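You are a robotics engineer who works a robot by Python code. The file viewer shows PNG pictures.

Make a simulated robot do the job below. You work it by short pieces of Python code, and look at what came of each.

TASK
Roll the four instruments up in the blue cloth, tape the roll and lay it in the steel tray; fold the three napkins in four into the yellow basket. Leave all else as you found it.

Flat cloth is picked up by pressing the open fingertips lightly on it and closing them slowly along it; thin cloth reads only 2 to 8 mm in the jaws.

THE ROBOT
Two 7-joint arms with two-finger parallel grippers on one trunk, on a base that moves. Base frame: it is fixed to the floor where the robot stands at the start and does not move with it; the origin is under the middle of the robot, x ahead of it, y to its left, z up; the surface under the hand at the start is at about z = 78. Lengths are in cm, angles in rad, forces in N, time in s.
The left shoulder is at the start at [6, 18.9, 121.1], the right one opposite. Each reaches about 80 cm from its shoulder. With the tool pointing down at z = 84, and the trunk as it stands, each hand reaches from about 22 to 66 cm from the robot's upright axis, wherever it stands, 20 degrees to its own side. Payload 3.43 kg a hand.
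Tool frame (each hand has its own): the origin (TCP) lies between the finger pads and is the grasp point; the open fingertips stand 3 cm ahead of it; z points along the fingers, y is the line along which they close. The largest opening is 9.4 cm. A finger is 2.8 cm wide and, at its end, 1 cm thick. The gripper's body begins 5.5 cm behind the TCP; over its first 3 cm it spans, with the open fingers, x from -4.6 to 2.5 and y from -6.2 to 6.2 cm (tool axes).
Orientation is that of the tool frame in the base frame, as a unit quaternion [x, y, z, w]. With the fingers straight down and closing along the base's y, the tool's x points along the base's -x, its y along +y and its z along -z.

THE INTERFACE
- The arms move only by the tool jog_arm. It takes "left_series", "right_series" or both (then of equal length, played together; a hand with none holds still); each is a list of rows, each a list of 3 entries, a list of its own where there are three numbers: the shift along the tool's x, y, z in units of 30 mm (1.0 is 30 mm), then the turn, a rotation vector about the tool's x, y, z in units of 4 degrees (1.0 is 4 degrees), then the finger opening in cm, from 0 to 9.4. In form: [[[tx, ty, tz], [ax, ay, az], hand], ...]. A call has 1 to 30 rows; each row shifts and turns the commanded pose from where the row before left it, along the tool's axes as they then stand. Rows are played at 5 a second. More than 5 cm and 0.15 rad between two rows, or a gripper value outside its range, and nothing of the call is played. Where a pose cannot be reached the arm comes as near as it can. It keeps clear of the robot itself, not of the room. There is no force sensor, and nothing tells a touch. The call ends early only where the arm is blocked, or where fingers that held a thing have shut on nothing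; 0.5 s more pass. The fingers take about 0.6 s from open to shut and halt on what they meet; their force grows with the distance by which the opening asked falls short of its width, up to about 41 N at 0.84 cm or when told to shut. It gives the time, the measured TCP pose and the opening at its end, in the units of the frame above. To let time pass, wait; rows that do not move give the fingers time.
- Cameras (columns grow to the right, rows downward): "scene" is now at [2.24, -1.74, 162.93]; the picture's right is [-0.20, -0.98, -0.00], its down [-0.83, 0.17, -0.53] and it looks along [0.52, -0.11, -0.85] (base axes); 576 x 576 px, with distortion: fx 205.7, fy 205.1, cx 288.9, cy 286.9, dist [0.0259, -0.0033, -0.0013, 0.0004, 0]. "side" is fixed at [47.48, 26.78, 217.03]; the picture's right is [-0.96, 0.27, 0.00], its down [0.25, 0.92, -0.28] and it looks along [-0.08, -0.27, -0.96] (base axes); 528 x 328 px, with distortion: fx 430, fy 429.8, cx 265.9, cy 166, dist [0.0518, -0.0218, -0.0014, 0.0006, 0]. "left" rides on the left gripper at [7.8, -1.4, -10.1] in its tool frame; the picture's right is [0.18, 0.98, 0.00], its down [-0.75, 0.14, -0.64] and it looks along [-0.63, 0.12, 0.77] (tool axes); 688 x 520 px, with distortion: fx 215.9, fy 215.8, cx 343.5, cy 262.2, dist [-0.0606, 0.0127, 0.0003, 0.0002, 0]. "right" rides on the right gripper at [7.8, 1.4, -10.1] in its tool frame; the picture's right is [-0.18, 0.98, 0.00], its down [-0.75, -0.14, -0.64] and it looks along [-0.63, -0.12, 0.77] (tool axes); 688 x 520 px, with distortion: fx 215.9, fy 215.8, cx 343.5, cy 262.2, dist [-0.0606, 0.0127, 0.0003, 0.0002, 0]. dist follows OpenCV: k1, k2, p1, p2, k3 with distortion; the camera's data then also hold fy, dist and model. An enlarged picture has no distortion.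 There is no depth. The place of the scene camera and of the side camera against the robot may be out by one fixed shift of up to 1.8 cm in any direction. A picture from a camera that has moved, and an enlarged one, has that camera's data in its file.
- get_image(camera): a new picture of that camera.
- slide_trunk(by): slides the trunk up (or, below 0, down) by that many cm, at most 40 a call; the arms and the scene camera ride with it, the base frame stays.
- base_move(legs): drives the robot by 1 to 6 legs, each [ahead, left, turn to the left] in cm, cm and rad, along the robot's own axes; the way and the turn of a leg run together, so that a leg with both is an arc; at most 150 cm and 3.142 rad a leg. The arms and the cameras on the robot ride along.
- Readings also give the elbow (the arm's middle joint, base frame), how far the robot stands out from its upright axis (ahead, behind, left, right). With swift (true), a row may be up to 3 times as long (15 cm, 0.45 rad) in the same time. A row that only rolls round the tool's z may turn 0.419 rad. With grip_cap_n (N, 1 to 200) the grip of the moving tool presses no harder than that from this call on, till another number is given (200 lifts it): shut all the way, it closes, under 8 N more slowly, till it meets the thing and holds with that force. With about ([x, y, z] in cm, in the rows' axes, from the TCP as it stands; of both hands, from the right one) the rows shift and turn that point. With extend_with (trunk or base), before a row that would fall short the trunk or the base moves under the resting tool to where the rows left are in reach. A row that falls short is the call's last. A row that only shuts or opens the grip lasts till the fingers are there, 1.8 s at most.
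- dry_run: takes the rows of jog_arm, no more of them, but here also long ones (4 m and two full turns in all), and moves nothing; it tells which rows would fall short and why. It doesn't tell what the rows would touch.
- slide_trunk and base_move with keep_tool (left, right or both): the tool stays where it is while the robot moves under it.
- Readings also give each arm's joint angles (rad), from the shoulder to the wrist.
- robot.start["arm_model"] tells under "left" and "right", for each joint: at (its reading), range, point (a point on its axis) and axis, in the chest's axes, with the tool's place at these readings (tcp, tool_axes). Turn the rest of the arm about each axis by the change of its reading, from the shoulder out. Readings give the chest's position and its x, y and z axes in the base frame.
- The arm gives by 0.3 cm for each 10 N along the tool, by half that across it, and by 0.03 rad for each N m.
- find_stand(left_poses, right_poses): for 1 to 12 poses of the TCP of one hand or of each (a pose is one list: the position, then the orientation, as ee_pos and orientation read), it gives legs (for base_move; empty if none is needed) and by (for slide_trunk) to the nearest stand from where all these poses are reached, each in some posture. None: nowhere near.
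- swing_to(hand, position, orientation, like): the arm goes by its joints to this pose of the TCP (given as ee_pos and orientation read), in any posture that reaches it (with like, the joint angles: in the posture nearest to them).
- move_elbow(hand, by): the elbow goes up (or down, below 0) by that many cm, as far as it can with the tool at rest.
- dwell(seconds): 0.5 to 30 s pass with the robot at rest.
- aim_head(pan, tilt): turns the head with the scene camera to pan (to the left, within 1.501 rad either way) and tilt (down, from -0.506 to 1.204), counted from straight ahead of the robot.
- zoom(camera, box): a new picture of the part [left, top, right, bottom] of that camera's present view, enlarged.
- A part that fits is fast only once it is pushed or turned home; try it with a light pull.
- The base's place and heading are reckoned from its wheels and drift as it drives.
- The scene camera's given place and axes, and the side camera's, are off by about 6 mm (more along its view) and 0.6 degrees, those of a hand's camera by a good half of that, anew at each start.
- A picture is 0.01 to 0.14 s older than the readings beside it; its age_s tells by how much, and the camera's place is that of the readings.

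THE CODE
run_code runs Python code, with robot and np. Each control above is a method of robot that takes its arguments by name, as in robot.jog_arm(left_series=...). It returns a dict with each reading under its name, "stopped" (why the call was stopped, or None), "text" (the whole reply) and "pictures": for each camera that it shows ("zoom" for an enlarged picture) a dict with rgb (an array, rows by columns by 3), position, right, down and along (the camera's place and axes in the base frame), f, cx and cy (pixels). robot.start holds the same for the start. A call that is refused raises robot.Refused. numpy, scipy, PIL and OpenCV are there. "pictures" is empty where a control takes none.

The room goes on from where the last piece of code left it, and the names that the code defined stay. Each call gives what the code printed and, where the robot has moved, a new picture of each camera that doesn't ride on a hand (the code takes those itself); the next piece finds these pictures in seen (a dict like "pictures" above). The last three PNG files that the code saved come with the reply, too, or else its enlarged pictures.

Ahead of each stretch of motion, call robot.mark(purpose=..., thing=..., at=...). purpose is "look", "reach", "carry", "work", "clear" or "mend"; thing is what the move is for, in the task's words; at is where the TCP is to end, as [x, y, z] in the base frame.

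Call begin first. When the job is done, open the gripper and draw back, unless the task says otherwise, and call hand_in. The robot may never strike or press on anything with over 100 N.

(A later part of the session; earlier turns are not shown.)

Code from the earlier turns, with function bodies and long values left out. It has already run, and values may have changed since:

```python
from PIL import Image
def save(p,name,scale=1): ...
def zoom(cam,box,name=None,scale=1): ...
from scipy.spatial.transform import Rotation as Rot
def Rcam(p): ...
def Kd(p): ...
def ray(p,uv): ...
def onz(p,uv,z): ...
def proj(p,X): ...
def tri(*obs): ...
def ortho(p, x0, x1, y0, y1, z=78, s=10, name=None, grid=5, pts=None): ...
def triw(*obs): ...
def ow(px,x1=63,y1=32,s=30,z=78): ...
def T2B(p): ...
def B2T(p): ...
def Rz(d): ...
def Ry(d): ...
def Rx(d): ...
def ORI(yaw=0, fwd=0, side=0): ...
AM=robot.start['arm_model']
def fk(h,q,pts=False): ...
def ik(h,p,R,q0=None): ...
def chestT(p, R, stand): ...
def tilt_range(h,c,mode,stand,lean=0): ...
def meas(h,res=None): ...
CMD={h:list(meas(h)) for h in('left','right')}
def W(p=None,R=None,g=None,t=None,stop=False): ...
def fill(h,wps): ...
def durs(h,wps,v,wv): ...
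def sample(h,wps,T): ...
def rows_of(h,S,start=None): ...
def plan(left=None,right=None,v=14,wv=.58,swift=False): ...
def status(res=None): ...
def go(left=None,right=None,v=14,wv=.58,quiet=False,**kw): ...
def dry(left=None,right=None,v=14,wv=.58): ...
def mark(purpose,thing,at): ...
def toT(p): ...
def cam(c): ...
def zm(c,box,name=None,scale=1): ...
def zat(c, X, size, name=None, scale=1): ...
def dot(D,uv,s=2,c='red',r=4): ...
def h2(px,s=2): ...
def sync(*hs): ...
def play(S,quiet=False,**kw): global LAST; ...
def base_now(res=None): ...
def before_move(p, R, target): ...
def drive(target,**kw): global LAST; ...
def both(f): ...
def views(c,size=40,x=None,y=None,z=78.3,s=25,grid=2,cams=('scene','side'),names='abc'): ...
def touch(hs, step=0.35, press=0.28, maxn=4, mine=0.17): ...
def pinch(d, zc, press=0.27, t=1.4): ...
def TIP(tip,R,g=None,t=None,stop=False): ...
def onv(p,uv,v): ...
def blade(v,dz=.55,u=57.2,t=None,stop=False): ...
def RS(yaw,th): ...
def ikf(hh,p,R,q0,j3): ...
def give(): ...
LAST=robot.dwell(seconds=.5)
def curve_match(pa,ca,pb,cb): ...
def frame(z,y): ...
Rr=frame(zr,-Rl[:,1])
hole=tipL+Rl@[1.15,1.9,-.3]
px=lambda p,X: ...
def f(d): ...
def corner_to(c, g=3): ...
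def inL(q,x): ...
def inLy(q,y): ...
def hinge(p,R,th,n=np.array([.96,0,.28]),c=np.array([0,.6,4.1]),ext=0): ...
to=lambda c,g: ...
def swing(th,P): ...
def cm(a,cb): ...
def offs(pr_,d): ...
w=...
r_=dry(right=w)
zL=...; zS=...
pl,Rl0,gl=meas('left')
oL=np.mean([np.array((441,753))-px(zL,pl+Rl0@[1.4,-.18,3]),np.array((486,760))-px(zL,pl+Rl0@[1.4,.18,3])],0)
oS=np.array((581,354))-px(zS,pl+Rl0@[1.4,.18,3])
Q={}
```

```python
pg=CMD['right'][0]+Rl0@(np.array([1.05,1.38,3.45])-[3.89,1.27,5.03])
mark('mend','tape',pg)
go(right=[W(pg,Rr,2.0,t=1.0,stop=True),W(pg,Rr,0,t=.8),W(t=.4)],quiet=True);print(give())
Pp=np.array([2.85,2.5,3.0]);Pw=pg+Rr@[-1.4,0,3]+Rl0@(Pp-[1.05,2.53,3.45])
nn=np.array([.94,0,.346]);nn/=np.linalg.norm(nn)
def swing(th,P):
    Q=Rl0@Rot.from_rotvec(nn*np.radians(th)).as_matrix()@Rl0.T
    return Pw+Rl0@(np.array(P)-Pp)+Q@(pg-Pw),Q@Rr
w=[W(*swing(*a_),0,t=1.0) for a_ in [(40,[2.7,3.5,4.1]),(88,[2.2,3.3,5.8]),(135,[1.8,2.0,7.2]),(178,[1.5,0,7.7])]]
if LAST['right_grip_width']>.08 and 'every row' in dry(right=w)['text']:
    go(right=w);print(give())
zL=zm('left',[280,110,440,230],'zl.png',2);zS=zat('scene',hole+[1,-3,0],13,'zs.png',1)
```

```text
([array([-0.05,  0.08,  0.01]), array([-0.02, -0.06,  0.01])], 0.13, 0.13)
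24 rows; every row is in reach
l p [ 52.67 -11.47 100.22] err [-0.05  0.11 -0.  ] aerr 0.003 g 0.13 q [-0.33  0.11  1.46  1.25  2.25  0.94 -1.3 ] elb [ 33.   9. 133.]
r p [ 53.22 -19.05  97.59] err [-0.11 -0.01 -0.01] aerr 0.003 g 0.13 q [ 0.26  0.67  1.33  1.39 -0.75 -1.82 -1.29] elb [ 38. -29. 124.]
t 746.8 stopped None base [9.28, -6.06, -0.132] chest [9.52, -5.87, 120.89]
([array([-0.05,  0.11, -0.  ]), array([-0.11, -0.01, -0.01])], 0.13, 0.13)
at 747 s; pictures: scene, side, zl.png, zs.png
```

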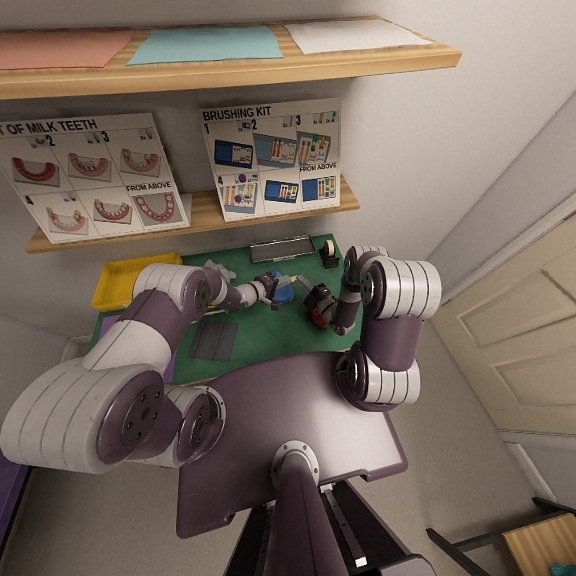

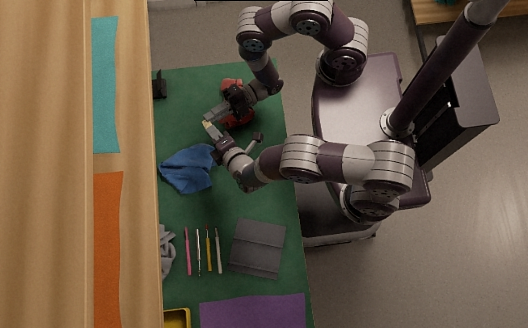

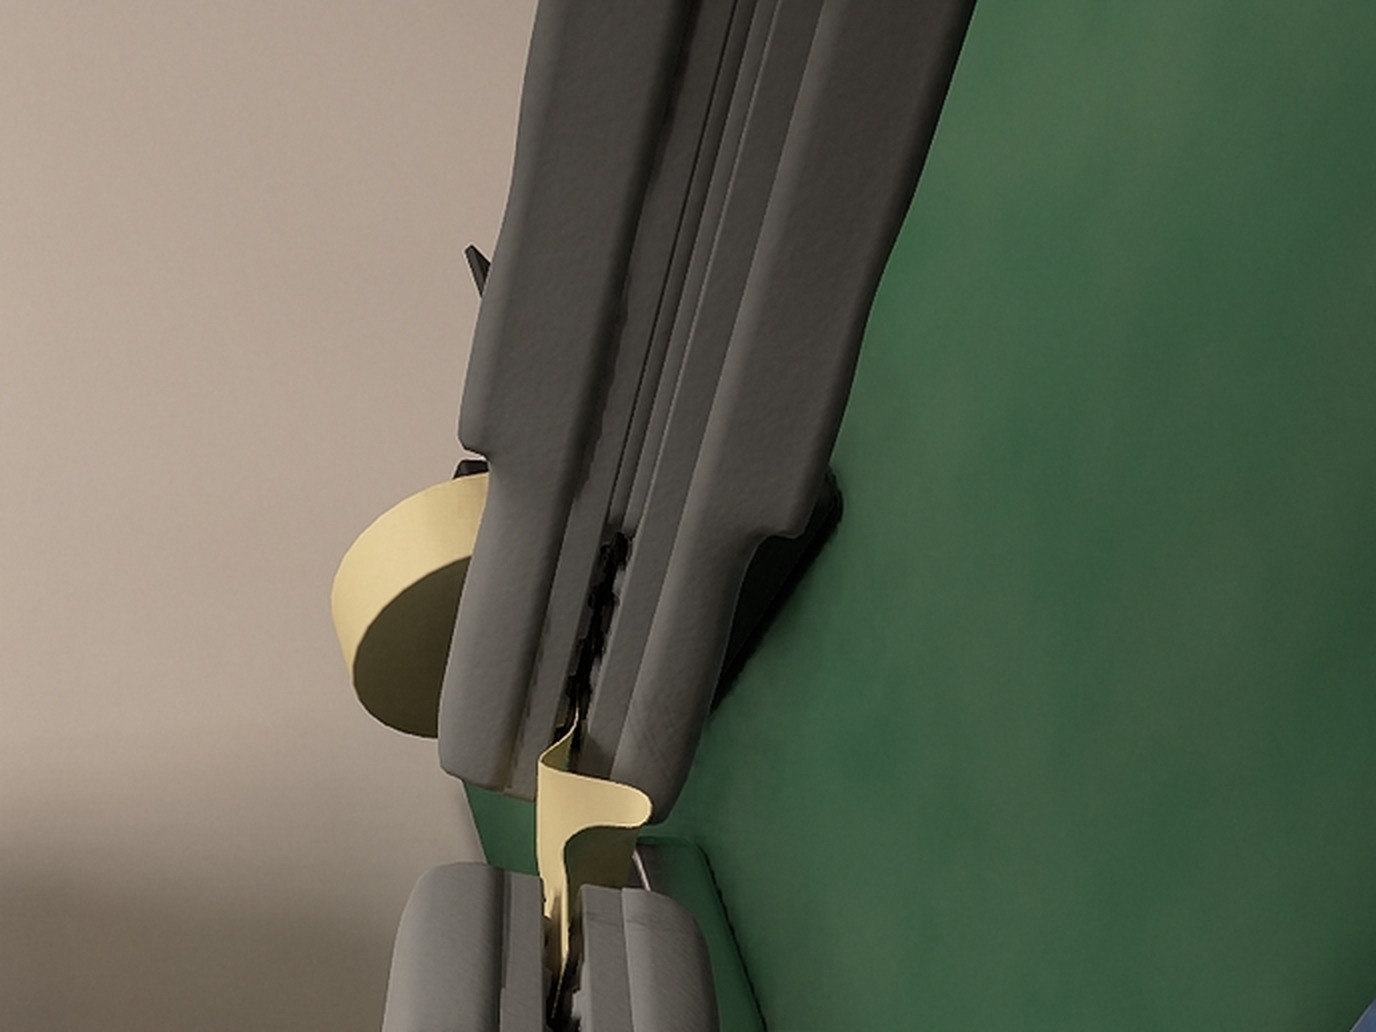

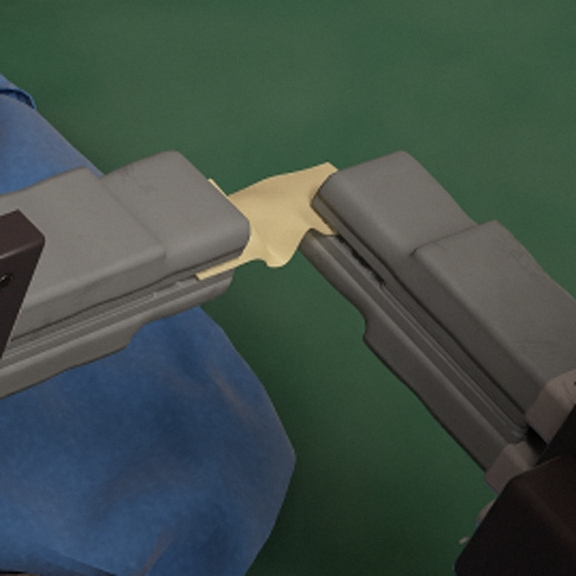

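```python
qL=np.array(LAST['left_joints'] if 'left_joints' in LAST else [LAST[k] for k in LAST if 'left' in k and 'joint' in k][0]);qR=np.array([LAST[k] for k in LAST if 'right' in k and 'joint' in k][0])
print(base_now(),[k for k in LAST if k not in('text','pictures')])
def poses(tip,hl,pit,dtw=30):
    Rl_=Rz(hl)@ORI(90,pit);pl_=np.array(tip)-3*Rl_[:,2]
    # right: as now against the left, twisted about the strip so that it points down by dtw
    Rrel=CMD['left'][1].T@CMD['right'][1];prel=CMD['left'][1].T@(CMD['right'][0]-CMD['left'][0])
    return pl_,Rl_,Rrel,prel
pl_,Rl_,Rrel,prel=poses([29.5,5,78],-20,66);print(Rrel.round(2),prel.round(2))
res=[]
for hb in (0,15,30,45):
  for cz in (121,111,103):
    for du in (42,50,58):
      for dv in (0,-10,-20):
        tip=np.array([29.5,0,78.]);b=tip[:2]-(Rz(hb)@[du,dv,0])[:2];st=(b[0],b[1],hb,cz)
        Rl_=Rz(-20)@ORI(90,66);Rr_=Rz(68)@ORI(90,58)
        q1,e1=ik('left',*chestT(tip-3*Rl_[:,2],Rl_,st),qL);q2,e2=ik('right',*chestT(tip+[3,-3,1]-3*Rr_[:,2],Rr_,st),qR)
        if e1<.1 and e2<.1: print(hb,cz,du,dv,b.round(),q1.round(2),q2.round(2))
```

```text
(np.float64(10.024841767836614), np.float64(-4.727001959999431), np.float64(0.005881010907552026)) ['stopped', 't', 'left_ee_pos', 'left_orientation', 'left_grip_width', 'left_joint angles', 'left_elbow', 'right_ee_pos', 'right_orientation', 'right_grip_width', 'right_joint angles', 'right_elbow', "right joints allow a turn about the tool's z of", 'trunk travel left (down, up)', 'robot x, y, heading', 'stands out', 'chest position', 'chest axes', 'head pan, tilt']
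[[-0.   -0.06 -1.  ]
 [ 0.03  1.   -0.06]
 [ 1.   -0.03 -0.  ]] [ 2.95 -0.41  7.35]
15 121 58 0 [-27. -15.] [-0.19  1.27  1.01  0.61  2.65  0.92 -1.44] [ 0.02  1.35  0.62  0.78 -1.21 -0.82 -1.13]
15 111 58 0 [-27. -15.] [-0.19  0.77  1.26  0.8   2.63  0.88 -1.41] [ 0.02  0.94  0.77  1.01 -1.24 -0.81 -1.1 ]
15 103 50 0 [-19. -13.] [-0.24  0.14  1.59  1.17  2.72  0.92 -1.46] [ 0.02  0.45  0.98  1.42 -1.14 -0.86 -1.25]
15 103 58 0 [-27. -15.] [-0.19  0.42  1.35  0.97  2.59  0.79 -1.34] [ 0.02  0.69  0.79  1.16 -1.32 -0.79 -0.99]
15 103 58 -10 [-29.  -5.] [-0.45  0.44  1.62  0.43  2.82  0.51 -1.36] [ 0.25  0.73  0.77  1.1  -1.57 -0.9  -0.91]
30 121 50 0 [-14. -25.] [-0.08  1.14  1.57  0.07  2.19  0.92 -1.26] [-0.08  1.04  1.03  1.06 -0.58 -1.01 -1.56]
30 121 50 -10 [-19. -16.] [-0.39  1.18  1.25  0.44  2.58  0.92 -1.42] [ 0.25  1.05  1.02  1.03 -0.93 -0.99 -1.53]
30 121 50 -20 [-24.  -8.] [-0.64  1.33  1.07  0.32  2.82  0.75 -1.43] [ 0.54  1.12  0.92  0.95 -1.29 -0.96 -1.4 ]
30 121 58 0 [-21. -29.] [-0.06  1.36  0.9   0.51  2.16  0.92 -1.24] [-0.07  1.21  0.8   0.89 -0.71 -0.82 -1.38]
30 121 58 -10 [-26. -20.] [-0.31  1.43  0.77  0.53  2.42  0.82 -1.28] [ 0.2   1.23  0.78  0.87 -1.02 -0.86 -1.3 ]
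30 121 58 -20 [-31. -12.] [-0.53  1.62  0.53  0.44  2.61  0.64 -1.27] [ 0.44  1.32  0.66  0.8  -1.35 -0.89 -1.15]
30 111 50 -10 [-19. -16.] [-0.39  0.69  1.38  0.81  2.58  0.92 -1.42] [ 0.25  0.63  1.1   1.32 -0.96 -0.96 -1.48]
30 111 50 -20 [-24.  -8.] [-0.64  0.82  1.28  0.62  2.82  0.75 -1.43] [ 0.54  0.71  1.01  1.22 -1.33 -0.95 -1.34]
30 111 58 0 [-21. -29.] [-0.06  0.88  1.11  0.77  2.16  0.91 -1.23] [-0.07  0.8   0.92  1.13 -0.74 -0.78 -1.34]
30 111 58 -10 [-26. -20.] [-0.31  0.94  1.06  0.71  2.4   0.8  -1.26] [ 0.2   0.82  0.9   1.11 -1.06 -0.83 -1.25]
30 111 58 -20 [-31. -12.] [-0.53  1.1   0.88  0.61  2.61  0.65 -1.27] [ 0.44  0.91  0.8   1.03 -1.38 -0.88 -1.1 ]
30 103 50 0 [-14. -25.] [-0.08  0.2   1.6   0.99  2.19  0.92 -1.25] [-0.08  0.34  1.05  1.57 -0.66 -0.87 -1.44]
30 103 50 -10 [-19. -16.] [-0.39  0.34  1.42  1.03  2.54  0.85 -1.35] [ 0.25  0.35  1.05  1.54 -1.03 -0.9  -1.37]
30 103 50 -20 [-24.  -8.] [-0.64  0.51  1.27  0.89  2.81  0.7  -1.41] [ 0.54  0.44  0.98  1.41 -1.4  -0.93 -1.22]
30 103 58 0 [-21. -29.] [-0.06  0.56  1.19  0.94  2.1   0.87 -1.14] [-0.07  0.53  0.92  1.3  -0.82 -0.72 -1.24]
30 103 58 -10 [-26. -20.] [-0.31  0.62  1.15  0.86  2.35  0.75 -1.18] [ 0.2   0.56  0.89  1.29 -1.13 -0.79 -1.14]
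30 103 58 -20 [-31. -12.] [-0.53  0.78  1.01  0.73  2.55  0.59 -1.21] [ 0.44  0.66  0.82  1.18 -1.45 -0.87 -0.99]
45 121 42 -20 [-14. -16.] [-0.62  1.2   1.22  0.46  2.55  0.92 -1.4 ] [ 0.64  0.94  1.23  1.16 -0.95 -1.12 -1.75]
45 121 50 -10 [-13. -28.] [-0.26  1.28  1.18  0.28  2.07  0.92 -1.18] [ 0.12  0.99  1.11  1.14 -0.5  -1.1  -1.63]
45 121 50 -20 [-20. -21.] [-0.51  1.43  0.78  0.54  2.34  0.85 -1.26] [ 0.47  1.02  1.06  1.06 -0.87 -1.02 -1.58]
45 121 58 -10 [-19. -34.] [-0.22  1.61  0.52  0.5   1.93  0.89 -1.03] [ 0.09  1.12  0.91  0.98 -0.54 -0.9  -1.49]
45 121 58 -20 [-26. -27.] [-0.42  1.82  0.23  0.42  2.03  0.72 -0.92] [ 0.37  1.17  0.85  0.92 -0.88 -0.87 -1.38]
45 111 42 -20 [-14. -16.] [-0.62  0.71  1.35  0.82  2.55  0.92 -1.4 ] [ 0.64  0.49  1.26  1.52 -0.97 -1.09 -1.71]
45 111 50 -10 [-13. -28.] [-0.26  0.77  1.37  0.6   2.07  0.92 -1.18] [ 0.12  0.57  1.16  1.46 -0.51 -1.05 -1.59]
45 111 50 -20 [-20. -21.] [-0.51  0.94  1.06  0.72  2.33  0.83 -1.24] [ 0.47  0.6   1.13  1.36 -0.9  -0.98 -1.52]
45 111 58 -10 [-19. -34.] [-0.22  1.1   0.84  0.68  1.94  0.89 -1.04] [ 0.09  0.71  1.01  1.24 -0.57 -0.85 -1.45]
45 111 58 -20 [-26. -27.] [-0.42  1.24  0.68  0.6   2.07  0.75 -0.98] [ 0.37  0.76  0.96  1.17 -0.92 -0.84 -1.33]
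45 103 42 -20 [-14. -16.] [-0.62  0.36  1.4   1.02  2.5   0.84 -1.34] [ 0.64  0.21  1.15  1.81 -1.02 -1.03 -1.6 ]
45 103 50 -10 [-13. -28.] [-0.26  0.48  1.26  0.99  2.07  0.92 -1.18] [ 0.12  0.28  1.08  1.71 -0.55 -0.95 -1.53]
45 103 50 -20 [-20. -21.] [-0.51  0.61  1.15  0.87  2.27  0.78 -1.15] [ 0.47  0.32  1.07  1.59 -0.96 -0.91 -1.41]
45 103 58 -10 [-19. -34.] [-0.22  0.79  0.95  0.82  1.89  0.87 -0.96] [ 0.09  0.44  0.99  1.43 -0.62 -0.76 -1.37]
45 103 58 -20 [-26. -27.] [-0.42  0.93  0.81  0.73  2.02  0.72 -0.91] [ 0.37  0.5   0.94  1.35 -0.99 -0.79 -1.22]
at 747 s; pictures: none, as the robot has not moved
```

```python
Xd=[69,-39.5,88]
z1=zat('scene',Xd,16,'z1.png',2);z2=zat('side',Xd,16,'z2.png',2);z3=zat('right',Xd,16,'z3.png',2)
```

```text
Traceback (most recent call last):
  File "code226", line 2, in <module>
    z1=zat('scene',Xd,16,'z1.png',2);z2=zat('side',Xd,16,'z2.png',2);z3=zat('right',Xd,16,'z3.png',2)
                                                                        ~~~^^^^^^^^^^^^^^^^^^^^^^^^^^
  File "code11", line 99, in zat
    return zm(c,[int(round(b)) for b in box],name,scale)
  File "code11", line 93, in zm
    def zm(c,box,name=None,scale=1): return toT(zoom(c,box,name,scale))
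                                                ~~~~^^^^^^^^^^^^^^^^^^
  File "code2", line 3, in zoom
    z=robot.zoom(camera=cam,box=box)
Refused: -12295 is not a number from 0 to 688
at 747 s; pictures: z1.png, z2.png
```

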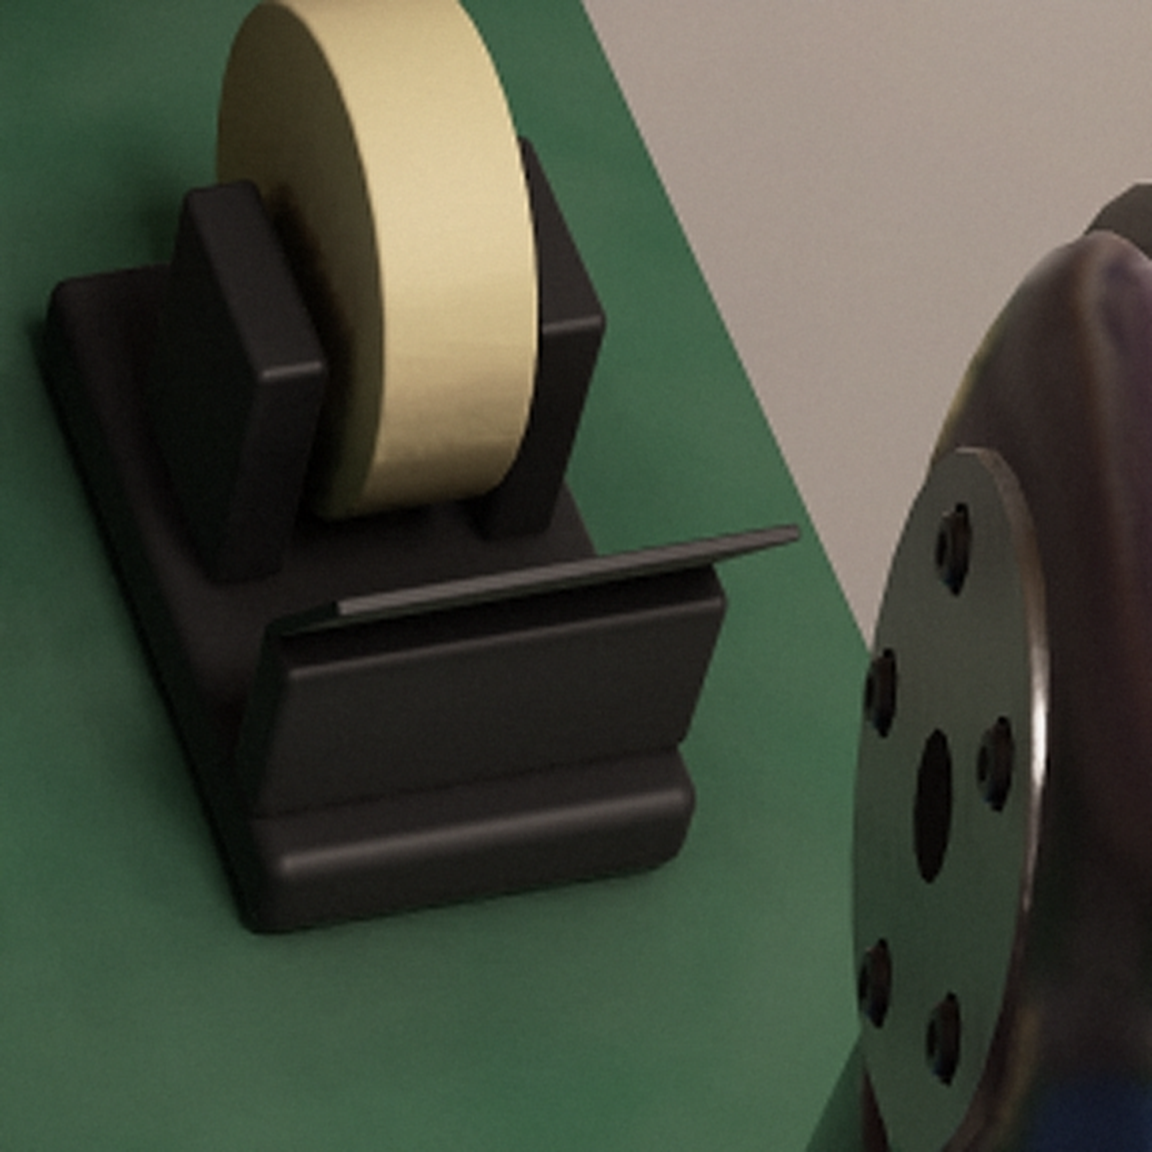

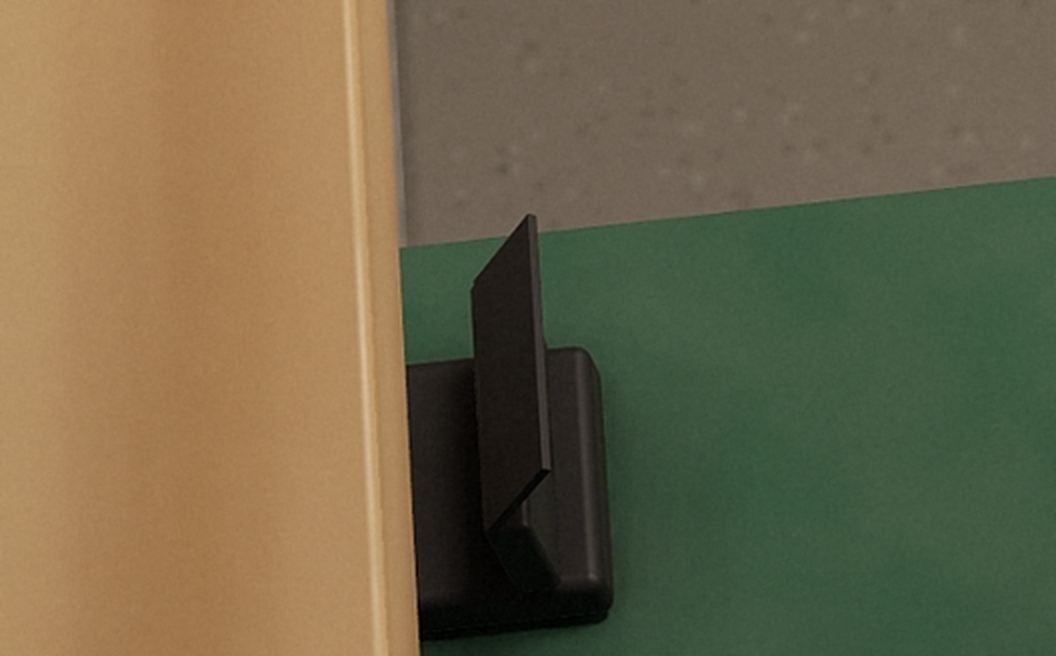

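```python
status()
print(base_now())
```

```text
l p [ 52.67 -11.47 100.22] err [-0.05  0.11 -0.  ] aerr 0.003 g 0.13 q [-0.33  0.11  1.46  1.25  2.25  0.94 -1.3 ] elb [ 33.   9. 133.]
r p [ 53.22 -19.05  97.59] err [-0.11 -0.01 -0.01] aerr 0.003 g 0.13 q [ 0.26  0.67  1.33  1.39 -0.75 -1.82 -1.29] elb [ 38. -29. 124.]
t 746.8 stopped None base [9.28, -6.06, -0.132] chest [9.52, -5.87, 120.89]
(np.float64(10.024841767836614), np.float64(-4.727001959999431), np.float64(0.005881010907552026))
at 747 s; pictures: none, as the robot has not moved
```

```python
S=cam('scene');D=cam('side')
Image.fromarray(S['rgb']).resize((1152,1152),Image.LANCZOS).save('a.png')
Image.fromarray(D['rgb']).resize((1056,656),Image.LANCZOS).save('b.png')
Lp=cam('left');Rp=cam('right')
I=Image.new('RGB',(1376,520));I.paste(Image.fromarray(Lp['rgb']),(0,0));I.paste(Image.fromarray(Rp['rgb']),(688,0));I.save('c.png')
print(tri((z1,h2((338,605))),(z2,h2((546,470)))),tri((z1,h2((798,530))),(z2,h2((531,215)))))
```

```text
(array([ 68.73, -35.72,  88.63]), array([0.21, 0.21])) (array([ 68.61, -42.48,  88.81]), array([0.21, 0.21]))
at 747 s; pictures: a.png, b.png, c.png
```

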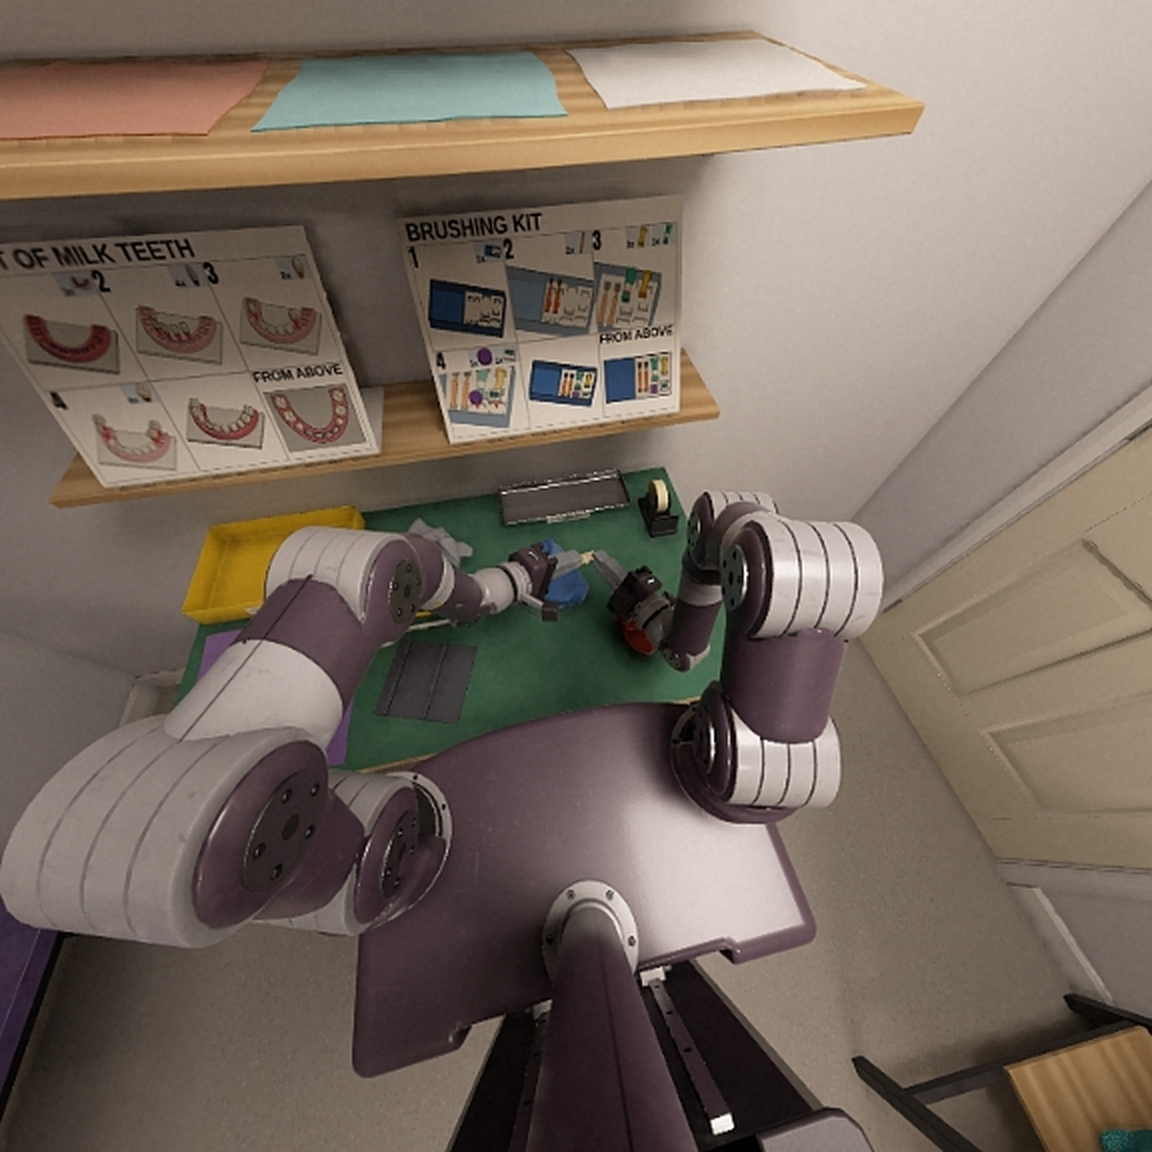

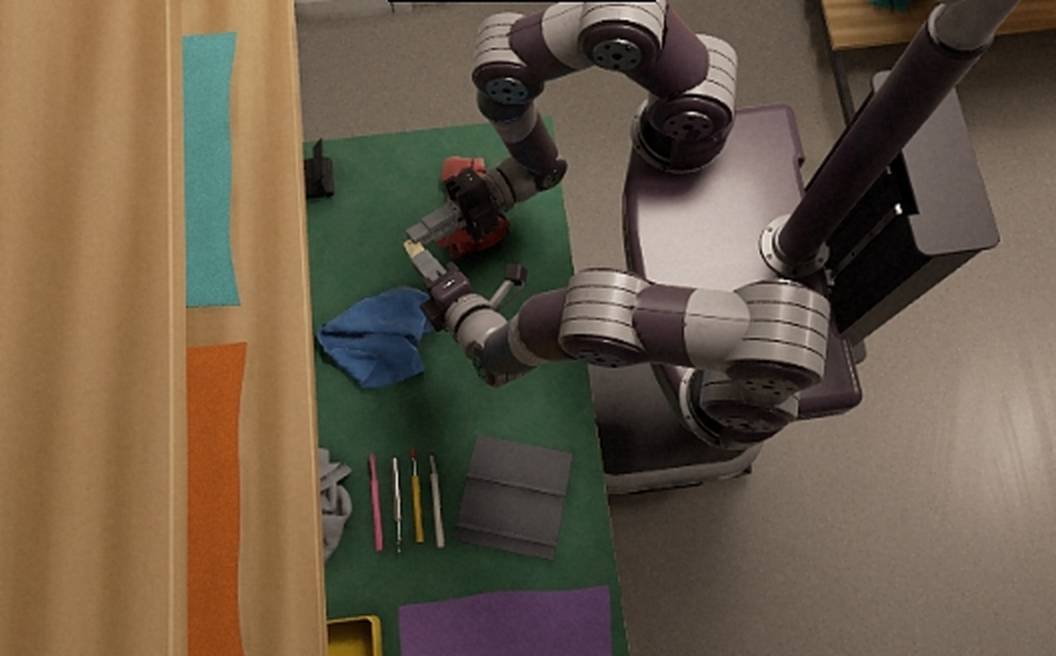

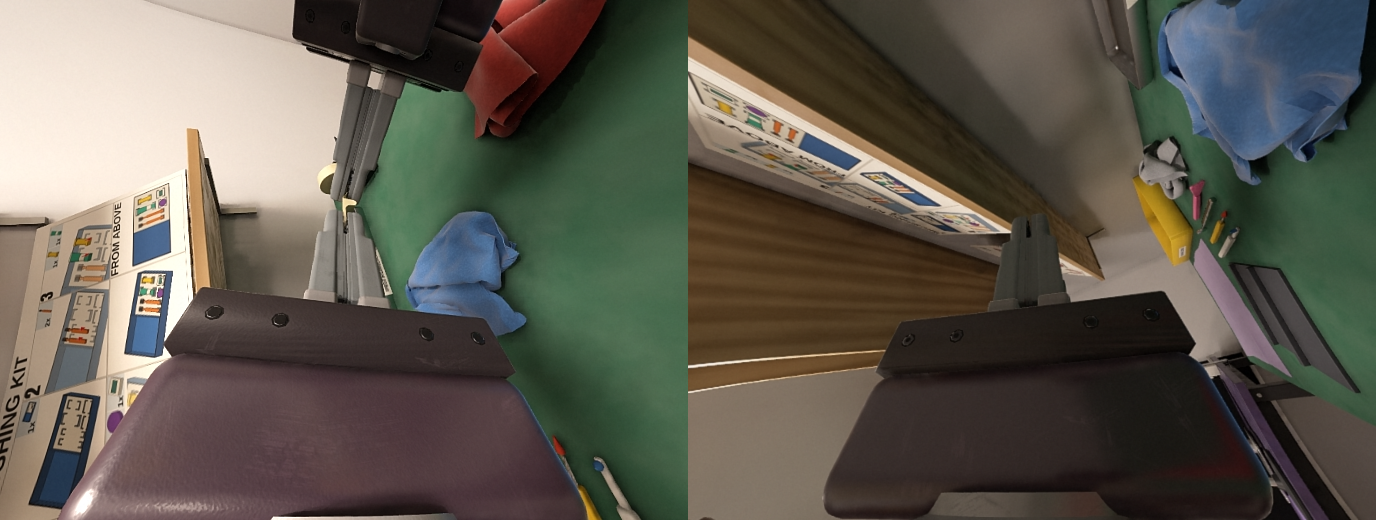

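```python
qL=np.array(LAST['left_joint angles']);qR=np.array(LAST['right_joint angles'])
pL,RLc,_=CMD['left'];pR,RRc,_=CMD['right']
Rrel=RLc.T@RRc;prel=RLc.T@(pR-pL);print(Rrel.round(2),prel.round(2))
print(np.round(AM['left']['range'],2).tolist());print(np.round(AM['right']['range'],2).tolist())
def platepose(pitch,inpl,E=np.array([68.2,-35.9,89.2])):
    d=np.array([np.sin(np.radians(pitch)),0,-np.cos(np.radians(pitch))]);n=np.array([-d[2],0,d[0]])
    z=np.cos(np.radians(inpl))*np.array([0,-1,0])+np.sin(np.radians(inpl))*d
    R=frame(z,-n);p=E+[0,.3,0]-3*z
    return p,R,p+R@prel,R@Rrel
for stand in [(10,-4.7,0,121),(10,-15,-10,121),(15,-10,-20,121),(20,-10,-25,121),(20,-5,-30,121),(15,-5,-25,115),(10,0,-25,115),(20,0,-30,112),(20,-10,-20,112),(20,-15,-20,115)]:
    out=[]
    for inpl in(0,10,40):
        a,A,b,B=platepose(38,inpl)
        ql,el=ik('left',*chestT(a,A,stand),qL);qr,er=ik('right',*chestT(b,B,stand),qR)
        out.append((inpl,round(el,2),ql.round(1).tolist(),round(er,2),qr.round(1).tolist()))
    print(stand);[print('   ',o) for o in out]
```

```text
[[-0.   -0.06 -1.  ]
 [ 0.03  1.   -0.06]
 [ 1.   -0.03 -0.  ]] [ 2.95 -0.41  7.35]
[[-2.25, 2.25], [-0.31, 2.71], [-0.45, 1.66], [0.03, 2.57], [-2.86, 2.86], [-2.01, 0.96], [-3.0, 3.0]]
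[[-2.25, 2.25], [-0.31, 2.71], [-0.45, 1.66], [0.03, 2.57], [-2.86, 2.86], [-2.01, 0.96], [-3.0, 3.0]]
(10, -4.7, 0, 121)
    (0, np.float64(5.67), [-0.5, 2.1, -0.2, 0.3, 1.9, 0.9, 0.3], np.float64(0.0), [0.4, 0.7, 0.8, 1.2, -0.8, -0.4, -1.1])
    (10, np.float64(3.11), [-0.5, 2.0, -0.2, 0.3, 1.8, 0.9, 0.3], np.float64(0.0), [0.5, 0.9, 0.6, 1.2, -1.3, -0.5, -0.7])
    (40, np.float64(0.0), [-0.6, 1.5, 0.2, 0.6, 1.9, 0.4, 0.1], np.float64(0.0), [0.6, 1.4, 0.3, 0.6, -2.0, -1.1, 0.0])
(10, -15, -10, 121)
    (0, np.float64(7.7), [-0.2, 1.4, 0.8, 0.1, 1.8, 0.9, 0.1], np.float64(0.0), [-0.0, 0.7, 0.8, 1.1, -0.3, -0.3, -1.3])
    (10, np.float64(4.34), [-0.2, 1.3, 0.9, 0.1, 1.8, 0.9, 0.1], np.float64(0.0), [0.0, 0.8, 0.7, 1.2, -0.9, -0.4, -0.8])
    (40, np.float64(0.0), [-0.3, 1.0, 0.8, 0.8, 2.2, 0.7, -0.3], np.float64(0.0), [0.2, 1.3, 0.4, 0.8, -1.8, -0.9, -0.1])
(15, -10, -20, 121)
    (0, np.float64(6.96), [-0.2, 1.1, 1.2, 0.1, 2.0, 0.9, -0.0], np.float64(0.0), [-0.1, 0.7, 0.8, 1.2, -0.6, -0.3, -1.2])
    (10, np.float64(3.57), [-0.1, 1.1, 1.3, 0.1, 2.0, 0.9, -0.0], np.float64(0.0), [-0.0, 0.8, 0.7, 1.2, -1.1, -0.5, -0.8])
    (40, np.float64(0.0), [-0.3, 0.8, 1.0, 0.9, 2.5, 0.7, -0.5], np.float64(0.0), [0.2, 1.3, 0.4, 0.7, -1.9, -1.0, -0.0])
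(20, -10, -25, 121)
    (0, np.float64(7.24), [-0.1, 0.9, 1.6, 0.1, 2.0, 0.9, -0.1], np.float64(0.0), [-0.2, 0.6, 0.9, 1.3, -0.5, -0.4, -1.3])
    (10, np.float64(3.93), [-0.1, 0.9, 1.6, 0.1, 2.1, 0.9, -0.2], np.float64(0.0), [-0.1, 0.7, 0.8, 1.3, -1.0, -0.5, -0.9])
    (40, np.float64(0.0), [-0.3, 0.6, 1.3, 1.0, 2.7, 0.8, -0.6], np.float64(0.0), [0.1, 1.2, 0.5, 0.8, -1.8, -1.0, -0.2])
(20, -5, -30, 121)
    (0, np.float64(6.29), [-0.1, 1.0, 1.5, 0.1, 2.1, 0.9, -0.1], np.float64(0.0), [-0.1, 0.7, 0.8, 1.2, -0.8, -0.4, -1.1])
    (10, np.float64(2.97), [-0.1, 0.9, 1.6, 0.1, 2.1, 0.9, -0.2], np.float64(0.0), [-0.0, 0.9, 0.6, 1.2, -1.3, -0.5, -0.7])
    (40, np.float64(0.0), [-0.3, 0.7, 1.2, 0.9, 2.8, 0.7, -0.7], np.float64(0.0), [0.1, 1.4, 0.3, 0.6, -2.0, -1.1, 0.0])
(15, -5, -25, 115)
    (0, np.float64(5.45), [-0.1, 1.0, 1.3, 0.1, 2.0, 0.9, 0.0], np.float64(0.0), [-0.1, 0.7, 0.6, 1.3, -1.0, -0.3, -0.8])
    (10, np.float64(2.04), [-0.1, 0.9, 1.4, 0.1, 2.0, 0.9, 0.0], np.float64(0.0), [0.0, 0.8, 0.5, 1.2, -1.5, -0.5, -0.4])
    (40, np.float64(0.0), [-0.3, 0.6, 1.0, 1.0, 2.5, 0.6, -0.5], np.float64(0.0), [0.1, 1.3, 0.3, 0.6, -2.0, -1.1, 0.2])
(10, 0, -25, 115)
    (0, np.float64(3.98), [-0.2, 1.5, 0.7, 0.1, 1.9, 0.9, 0.2], np.float64(0.0), [-0.0, 1.0, 0.2, 1.2, -1.7, -0.3, -0.1])
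    (10, np.float64(0.68), [-0.1, 1.3, 0.8, 0.1, 1.9, 0.9, 0.2], np.float64(0.0), [0.0, 1.1, 0.3, 0.9, -2.0, -0.5, 0.1])
    (40, np.float64(0.0), [-0.3, 0.9, 0.7, 0.8, 2.4, 0.4, -0.3], np.float64(2.69), [0.2, 1.8, -0.2, 0.3, -2.1, -1.2, 0.4])
(20, 0, -30, 112)
    (0, np.float64(3.93), [-0.2, 0.8, 1.6, 0.1, 2.1, 0.9, -0.0], np.float64(0.0), [-0.0, 0.6, 0.5, 1.4, -1.3, -0.3, -0.6])
    (10, np.float64(0.52), [-0.2, 0.7, 1.6, 0.1, 2.1, 0.9, -0.1], np.float64(0.0), [0.1, 0.7, 0.5, 1.3, -1.7, -0.5, -0.3])
    (40, np.float64(0.0), [-0.4, 0.4, 1.2, 1.0, 2.8, 0.5, -0.6], np.float64(0.0), [0.2, 1.3, 0.3, 0.6, -2.1, -1.2, 0.2])
(20, -10, -20, 112)
    (0, np.float64(6.39), [-0.2, 0.7, 1.6, 0.1, 1.9, 0.9, 0.0], np.float64(0.0), [-0.1, 0.3, 0.9, 1.5, -0.7, -0.3, -1.1])
    (10, np.float64(3.32), [-0.2, 0.5, 1.6, 0.4, 2.0, 0.9, -0.1], np.float64(0.0), [0.0, 0.5, 0.7, 1.5, -1.2, -0.5, -0.7])
    (40, np.float64(0.0), [-0.4, 0.3, 1.2, 1.2, 2.6, 0.6, -0.5], np.float64(0.0), [0.2, 0.8, 0.6, 1.1, -1.9, -1.0, -0.2])
(20, -15, -20, 115)
    (0, np.float64(8.31), [-0.1, 0.6, 1.6, 0.3, 1.9, 0.9, -0.1], np.float64(0.0), [-0.2, 0.4, 0.9, 1.5, -0.3, -0.4, -1.4])
    (10, np.float64(5.16), [-0.1, 0.5, 1.6, 0.5, 2.0, 0.9, -0.1], np.float64(0.0), [-0.1, 0.5, 0.8, 1.5, -0.9, -0.5, -0.9])
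    (40, np.float64(0.0), [-0.3, 0.3, 1.3, 1.2, 2.5, 0.8, -0.6], np.float64(0.0), [0.1, 0.8, 0.7, 1.1, -1.7, -1.0, -0.3])
at 747 s; pictures: none, as the robot has not moved
```

```python
def cornerpose(pitch,inpl,C=np.array([68.2,-42.7,89.2]),zc=None,off=0):
    d=np.array([np.sin(np.radians(pitch)),0,-np.cos(np.radians(pitch))]);n=np.array([-d[2],0,d[0]])
    z=np.cos(np.radians(inpl))*np.array([0,-1,0])+np.sin(np.radians(inpl))*d
    R=frame(z,-n)
    if zc is None: zc=3.3+min(1.25/np.tan(np.radians(inpl)),3.3)
    p=C-R@np.array([.1,0,zc])+off*n
    return p,R,p+R@prel,R@Rrel
for stand in [(10,-4.7,0,121),(10,-4.7,0,115),(15,-4.7,0,115),(20,-4.7,0,115),(15,-4.7,-10,115),(20,-4.7,-15,115),(20,0,-20,112),(15,-10,-10,115),(20,-10,0,115)]:
    out=[]
    for inpl in(20,25,30,40):
        a,A,b,B=cornerpose(38,inpl)
        ql,el=ik('left',*chestT(a,A,stand),qL);qr,er=ik('right',*chestT(b,B,stand),qR)
        out.append((inpl,round(float(el),2),ql.round(1).tolist(),round(float(er),2),qr.round(1).tolist()))
    print(stand);[print('   ',o) for o in out]
zat('scene',[72,-39.5,86],18,'a.png');zat('side',[70,-39.5,86],18,'b.png')
Ls=cam('left');zm('left',[310,160,390,240],'c.png')
```

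```text
(10, -4.7, 0, 121)
    (20, 1.74, [-0.6, 2.0, -0.2, 0.3, 1.8, 0.7, 0.4], 0.0, [0.6, 1.0, 0.5, 1.0, -1.8, -0.7, -0.3])
    (25, 1.17, [-0.6, 2.0, -0.2, 0.3, 1.7, 0.6, 0.4], 0.0, [0.7, 1.1, 0.5, 0.9, -1.9, -0.8, -0.2])
    (30, 0.76, [-0.7, 1.9, -0.2, 0.3, 1.6, 0.5, 0.5], 0.0, [0.7, 1.2, 0.4, 0.7, -2.0, -1.0, -0.1])
    (40, 0.34, [-0.7, 1.9, -0.2, 0.3, 1.3, 0.3, 0.9], 0.0, [0.7, 1.7, 0.1, 0.5, -2.1, -1.3, 0.2])
(10, -4.7, 0, 115)
    (20, 0.01, [-0.6, 1.8, -0.1, 0.4, 1.7, 0.7, 0.4], 0.0, [0.6, 0.8, 0.5, 1.1, -1.9, -0.7, -0.2])
    (25, 0.0, [-0.6, 1.6, 0.0, 0.5, 1.8, 0.6, 0.4], 0.0, [0.7, 0.9, 0.5, 1.0, -2.0, -0.9, -0.1])
    (30, 0.0, [-0.7, 1.6, 0.1, 0.5, 1.7, 0.5, 0.4], 0.0, [0.7, 1.0, 0.5, 0.8, -2.0, -1.0, -0.0])
    (40, 0.0, [-0.7, 1.5, 0.0, 0.6, 1.6, 0.3, 0.6], 0.0, [0.7, 1.4, 0.3, 0.6, -2.1, -1.3, 0.1])
(15, -4.7, 0, 115)
    (20, 0.0, [-0.6, 1.3, 0.4, 0.6, 2.0, 0.8, 0.0], 0.0, [0.7, 0.7, 0.7, 1.2, -1.8, -0.7, -0.4])
    (25, 0.0, [-0.7, 1.3, 0.4, 0.6, 2.1, 0.7, 0.0], 0.0, [0.7, 0.8, 0.6, 1.1, -1.9, -0.9, -0.3])
    (30, 0.0, [-0.7, 1.2, 0.4, 0.7, 2.1, 0.6, 0.0], 0.0, [0.8, 0.9, 0.6, 1.0, -2.0, -1.0, -0.2])
    (40, 0.0, [-0.8, 1.2, 0.4, 0.8, 2.2, 0.3, -0.0], 0.0, [0.8, 1.1, 0.5, 0.8, -2.1, -1.2, -0.0])
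(20, -4.7, 0, 115)
    (20, 0.0, [-0.7, 1.1, 0.7, 0.7, 2.2, 0.8, -0.2], 0.0, [0.8, 0.6, 0.7, 1.4, -1.7, -0.8, -0.5])
    (25, 0.0, [-0.7, 1.0, 0.7, 0.7, 2.3, 0.7, -0.2], 0.0, [0.8, 0.7, 0.7, 1.2, -1.9, -0.9, -0.4])
    (30, 0.0, [-0.8, 1.0, 0.7, 0.8, 2.3, 0.6, -0.2], 0.0, [0.8, 0.7, 0.7, 1.1, -2.0, -1.0, -0.3])
    (40, 0.0, [-0.9, 1.0, 0.7, 0.8, 2.5, 0.3, -0.3], 0.0, [0.9, 1.0, 0.6, 0.9, -2.1, -1.2, -0.2])
(15, -4.7, -10, 115)
    (20, 0.0, [-0.5, 1.1, 0.6, 0.7, 2.2, 0.8, -0.1], 0.0, [0.5, 0.8, 0.6, 1.2, -1.8, -0.7, -0.3])
    (25, 0.0, [-0.5, 1.1, 0.7, 0.7, 2.2, 0.7, -0.1], 0.0, [0.5, 0.9, 0.6, 1.0, -1.9, -0.8, -0.2])
    (30, 0.0, [-0.6, 1.0, 0.7, 0.8, 2.3, 0.6, -0.2], 0.0, [0.5, 1.0, 0.5, 0.9, -2.0, -1.0, -0.1])
    (40, 0.0, [-0.6, 1.0, 0.6, 0.8, 2.4, 0.4, -0.2], 0.0, [0.5, 1.2, 0.4, 0.7, -2.1, -1.2, 0.1])
(20, -4.7, -15, 115)
    (20, 0.0, [-0.5, 0.9, 0.9, 0.8, 2.4, 0.9, -0.3], 0.0, [0.4, 0.7, 0.7, 1.3, -1.8, -0.7, -0.4])
    (25, 0.0, [-0.5, 0.8, 0.9, 0.8, 2.4, 0.8, -0.3], 0.0, [0.5, 0.8, 0.6, 1.1, -1.9, -0.8, -0.3])
    (30, 0.0, [-0.6, 0.8, 0.9, 0.8, 2.5, 0.7, -0.4], 0.0, [0.5, 0.9, 0.6, 1.0, -2.0, -1.0, -0.2])
    (40, 0.0, [-0.6, 0.7, 0.9, 0.8, 2.7, 0.4, -0.5], 0.0, [0.5, 1.1, 0.5, 0.8, -2.1, -1.2, -0.0])
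(20, 0, -20, 112)
    (20, 0.0, [-0.5, 0.8, 0.9, 0.8, 2.4, 0.8, -0.3], 0.0, [0.4, 0.8, 0.6, 1.1, -2.0, -0.8, -0.1])
    (25, 0.0, [-0.5, 0.8, 0.9, 0.8, 2.5, 0.7, -0.3], 0.0, [0.4, 0.9, 0.6, 1.0, -2.0, -0.9, -0.1])
    (30, 0.0, [-0.6, 0.8, 0.9, 0.8, 2.6, 0.6, -0.4], 0.0, [0.4, 1.0, 0.5, 0.8, -2.1, -1.1, 0.0])
    (40, 0.0, [-0.6, 0.7, 0.9, 0.8, 2.8, 0.3, -0.5], 0.0, [0.5, 1.3, 0.3, 0.6, -2.1, -1.3, 0.1])
(15, -10, -10, 115)
    (20, 0.0, [-0.4, 1.0, 0.8, 0.8, 2.1, 0.9, -0.2], 0.0, [0.4, 0.7, 0.6, 1.3, -1.6, -0.7, -0.4])
    (25, 0.0, [-0.4, 0.9, 0.8, 0.8, 2.2, 0.8, -0.2], 0.0, [0.4, 0.8, 0.6, 1.2, -1.8, -0.8, -0.3])
    (30, 0.0, [-0.5, 0.9, 0.8, 0.8, 2.3, 0.7, -0.2], 0.0, [0.4, 0.8, 0.6, 1.1, -1.9, -0.9, -0.2])
    (40, 0.0, [-0.6, 0.8, 0.8, 0.9, 2.4, 0.5, -0.3], 0.0, [0.5, 1.1, 0.5, 0.8, -2.0, -1.1, -0.0])
(20, -10, 0, 115)
    (20, 0.0, [-0.6, 1.0, 0.8, 0.8, 2.2, 0.9, -0.2], 0.0, [0.7, 0.5, 0.8, 1.5, -1.5, -0.7, -0.7])
    (25, 0.0, [-0.7, 0.9, 0.9, 0.8, 2.3, 0.8, -0.3], 0.0, [0.7, 0.6, 0.8, 1.4, -1.7, -0.8, -0.5])
    (30, 0.0, [-0.7, 0.9, 0.9, 0.8, 2.3, 0.7, -0.3], 0.0, [0.7, 0.6, 0.8, 1.3, -1.8, -0.9, -0.4])
    (40, 0.0, [-0.8, 0.8, 0.9, 0.9, 2.5, 0.5, -0.4], 0.0, [0.8, 0.8, 0.7, 1.1, -2.0, -1.1, -0.3])
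at 747 s; pictures: a.png, b.png, c.png
```

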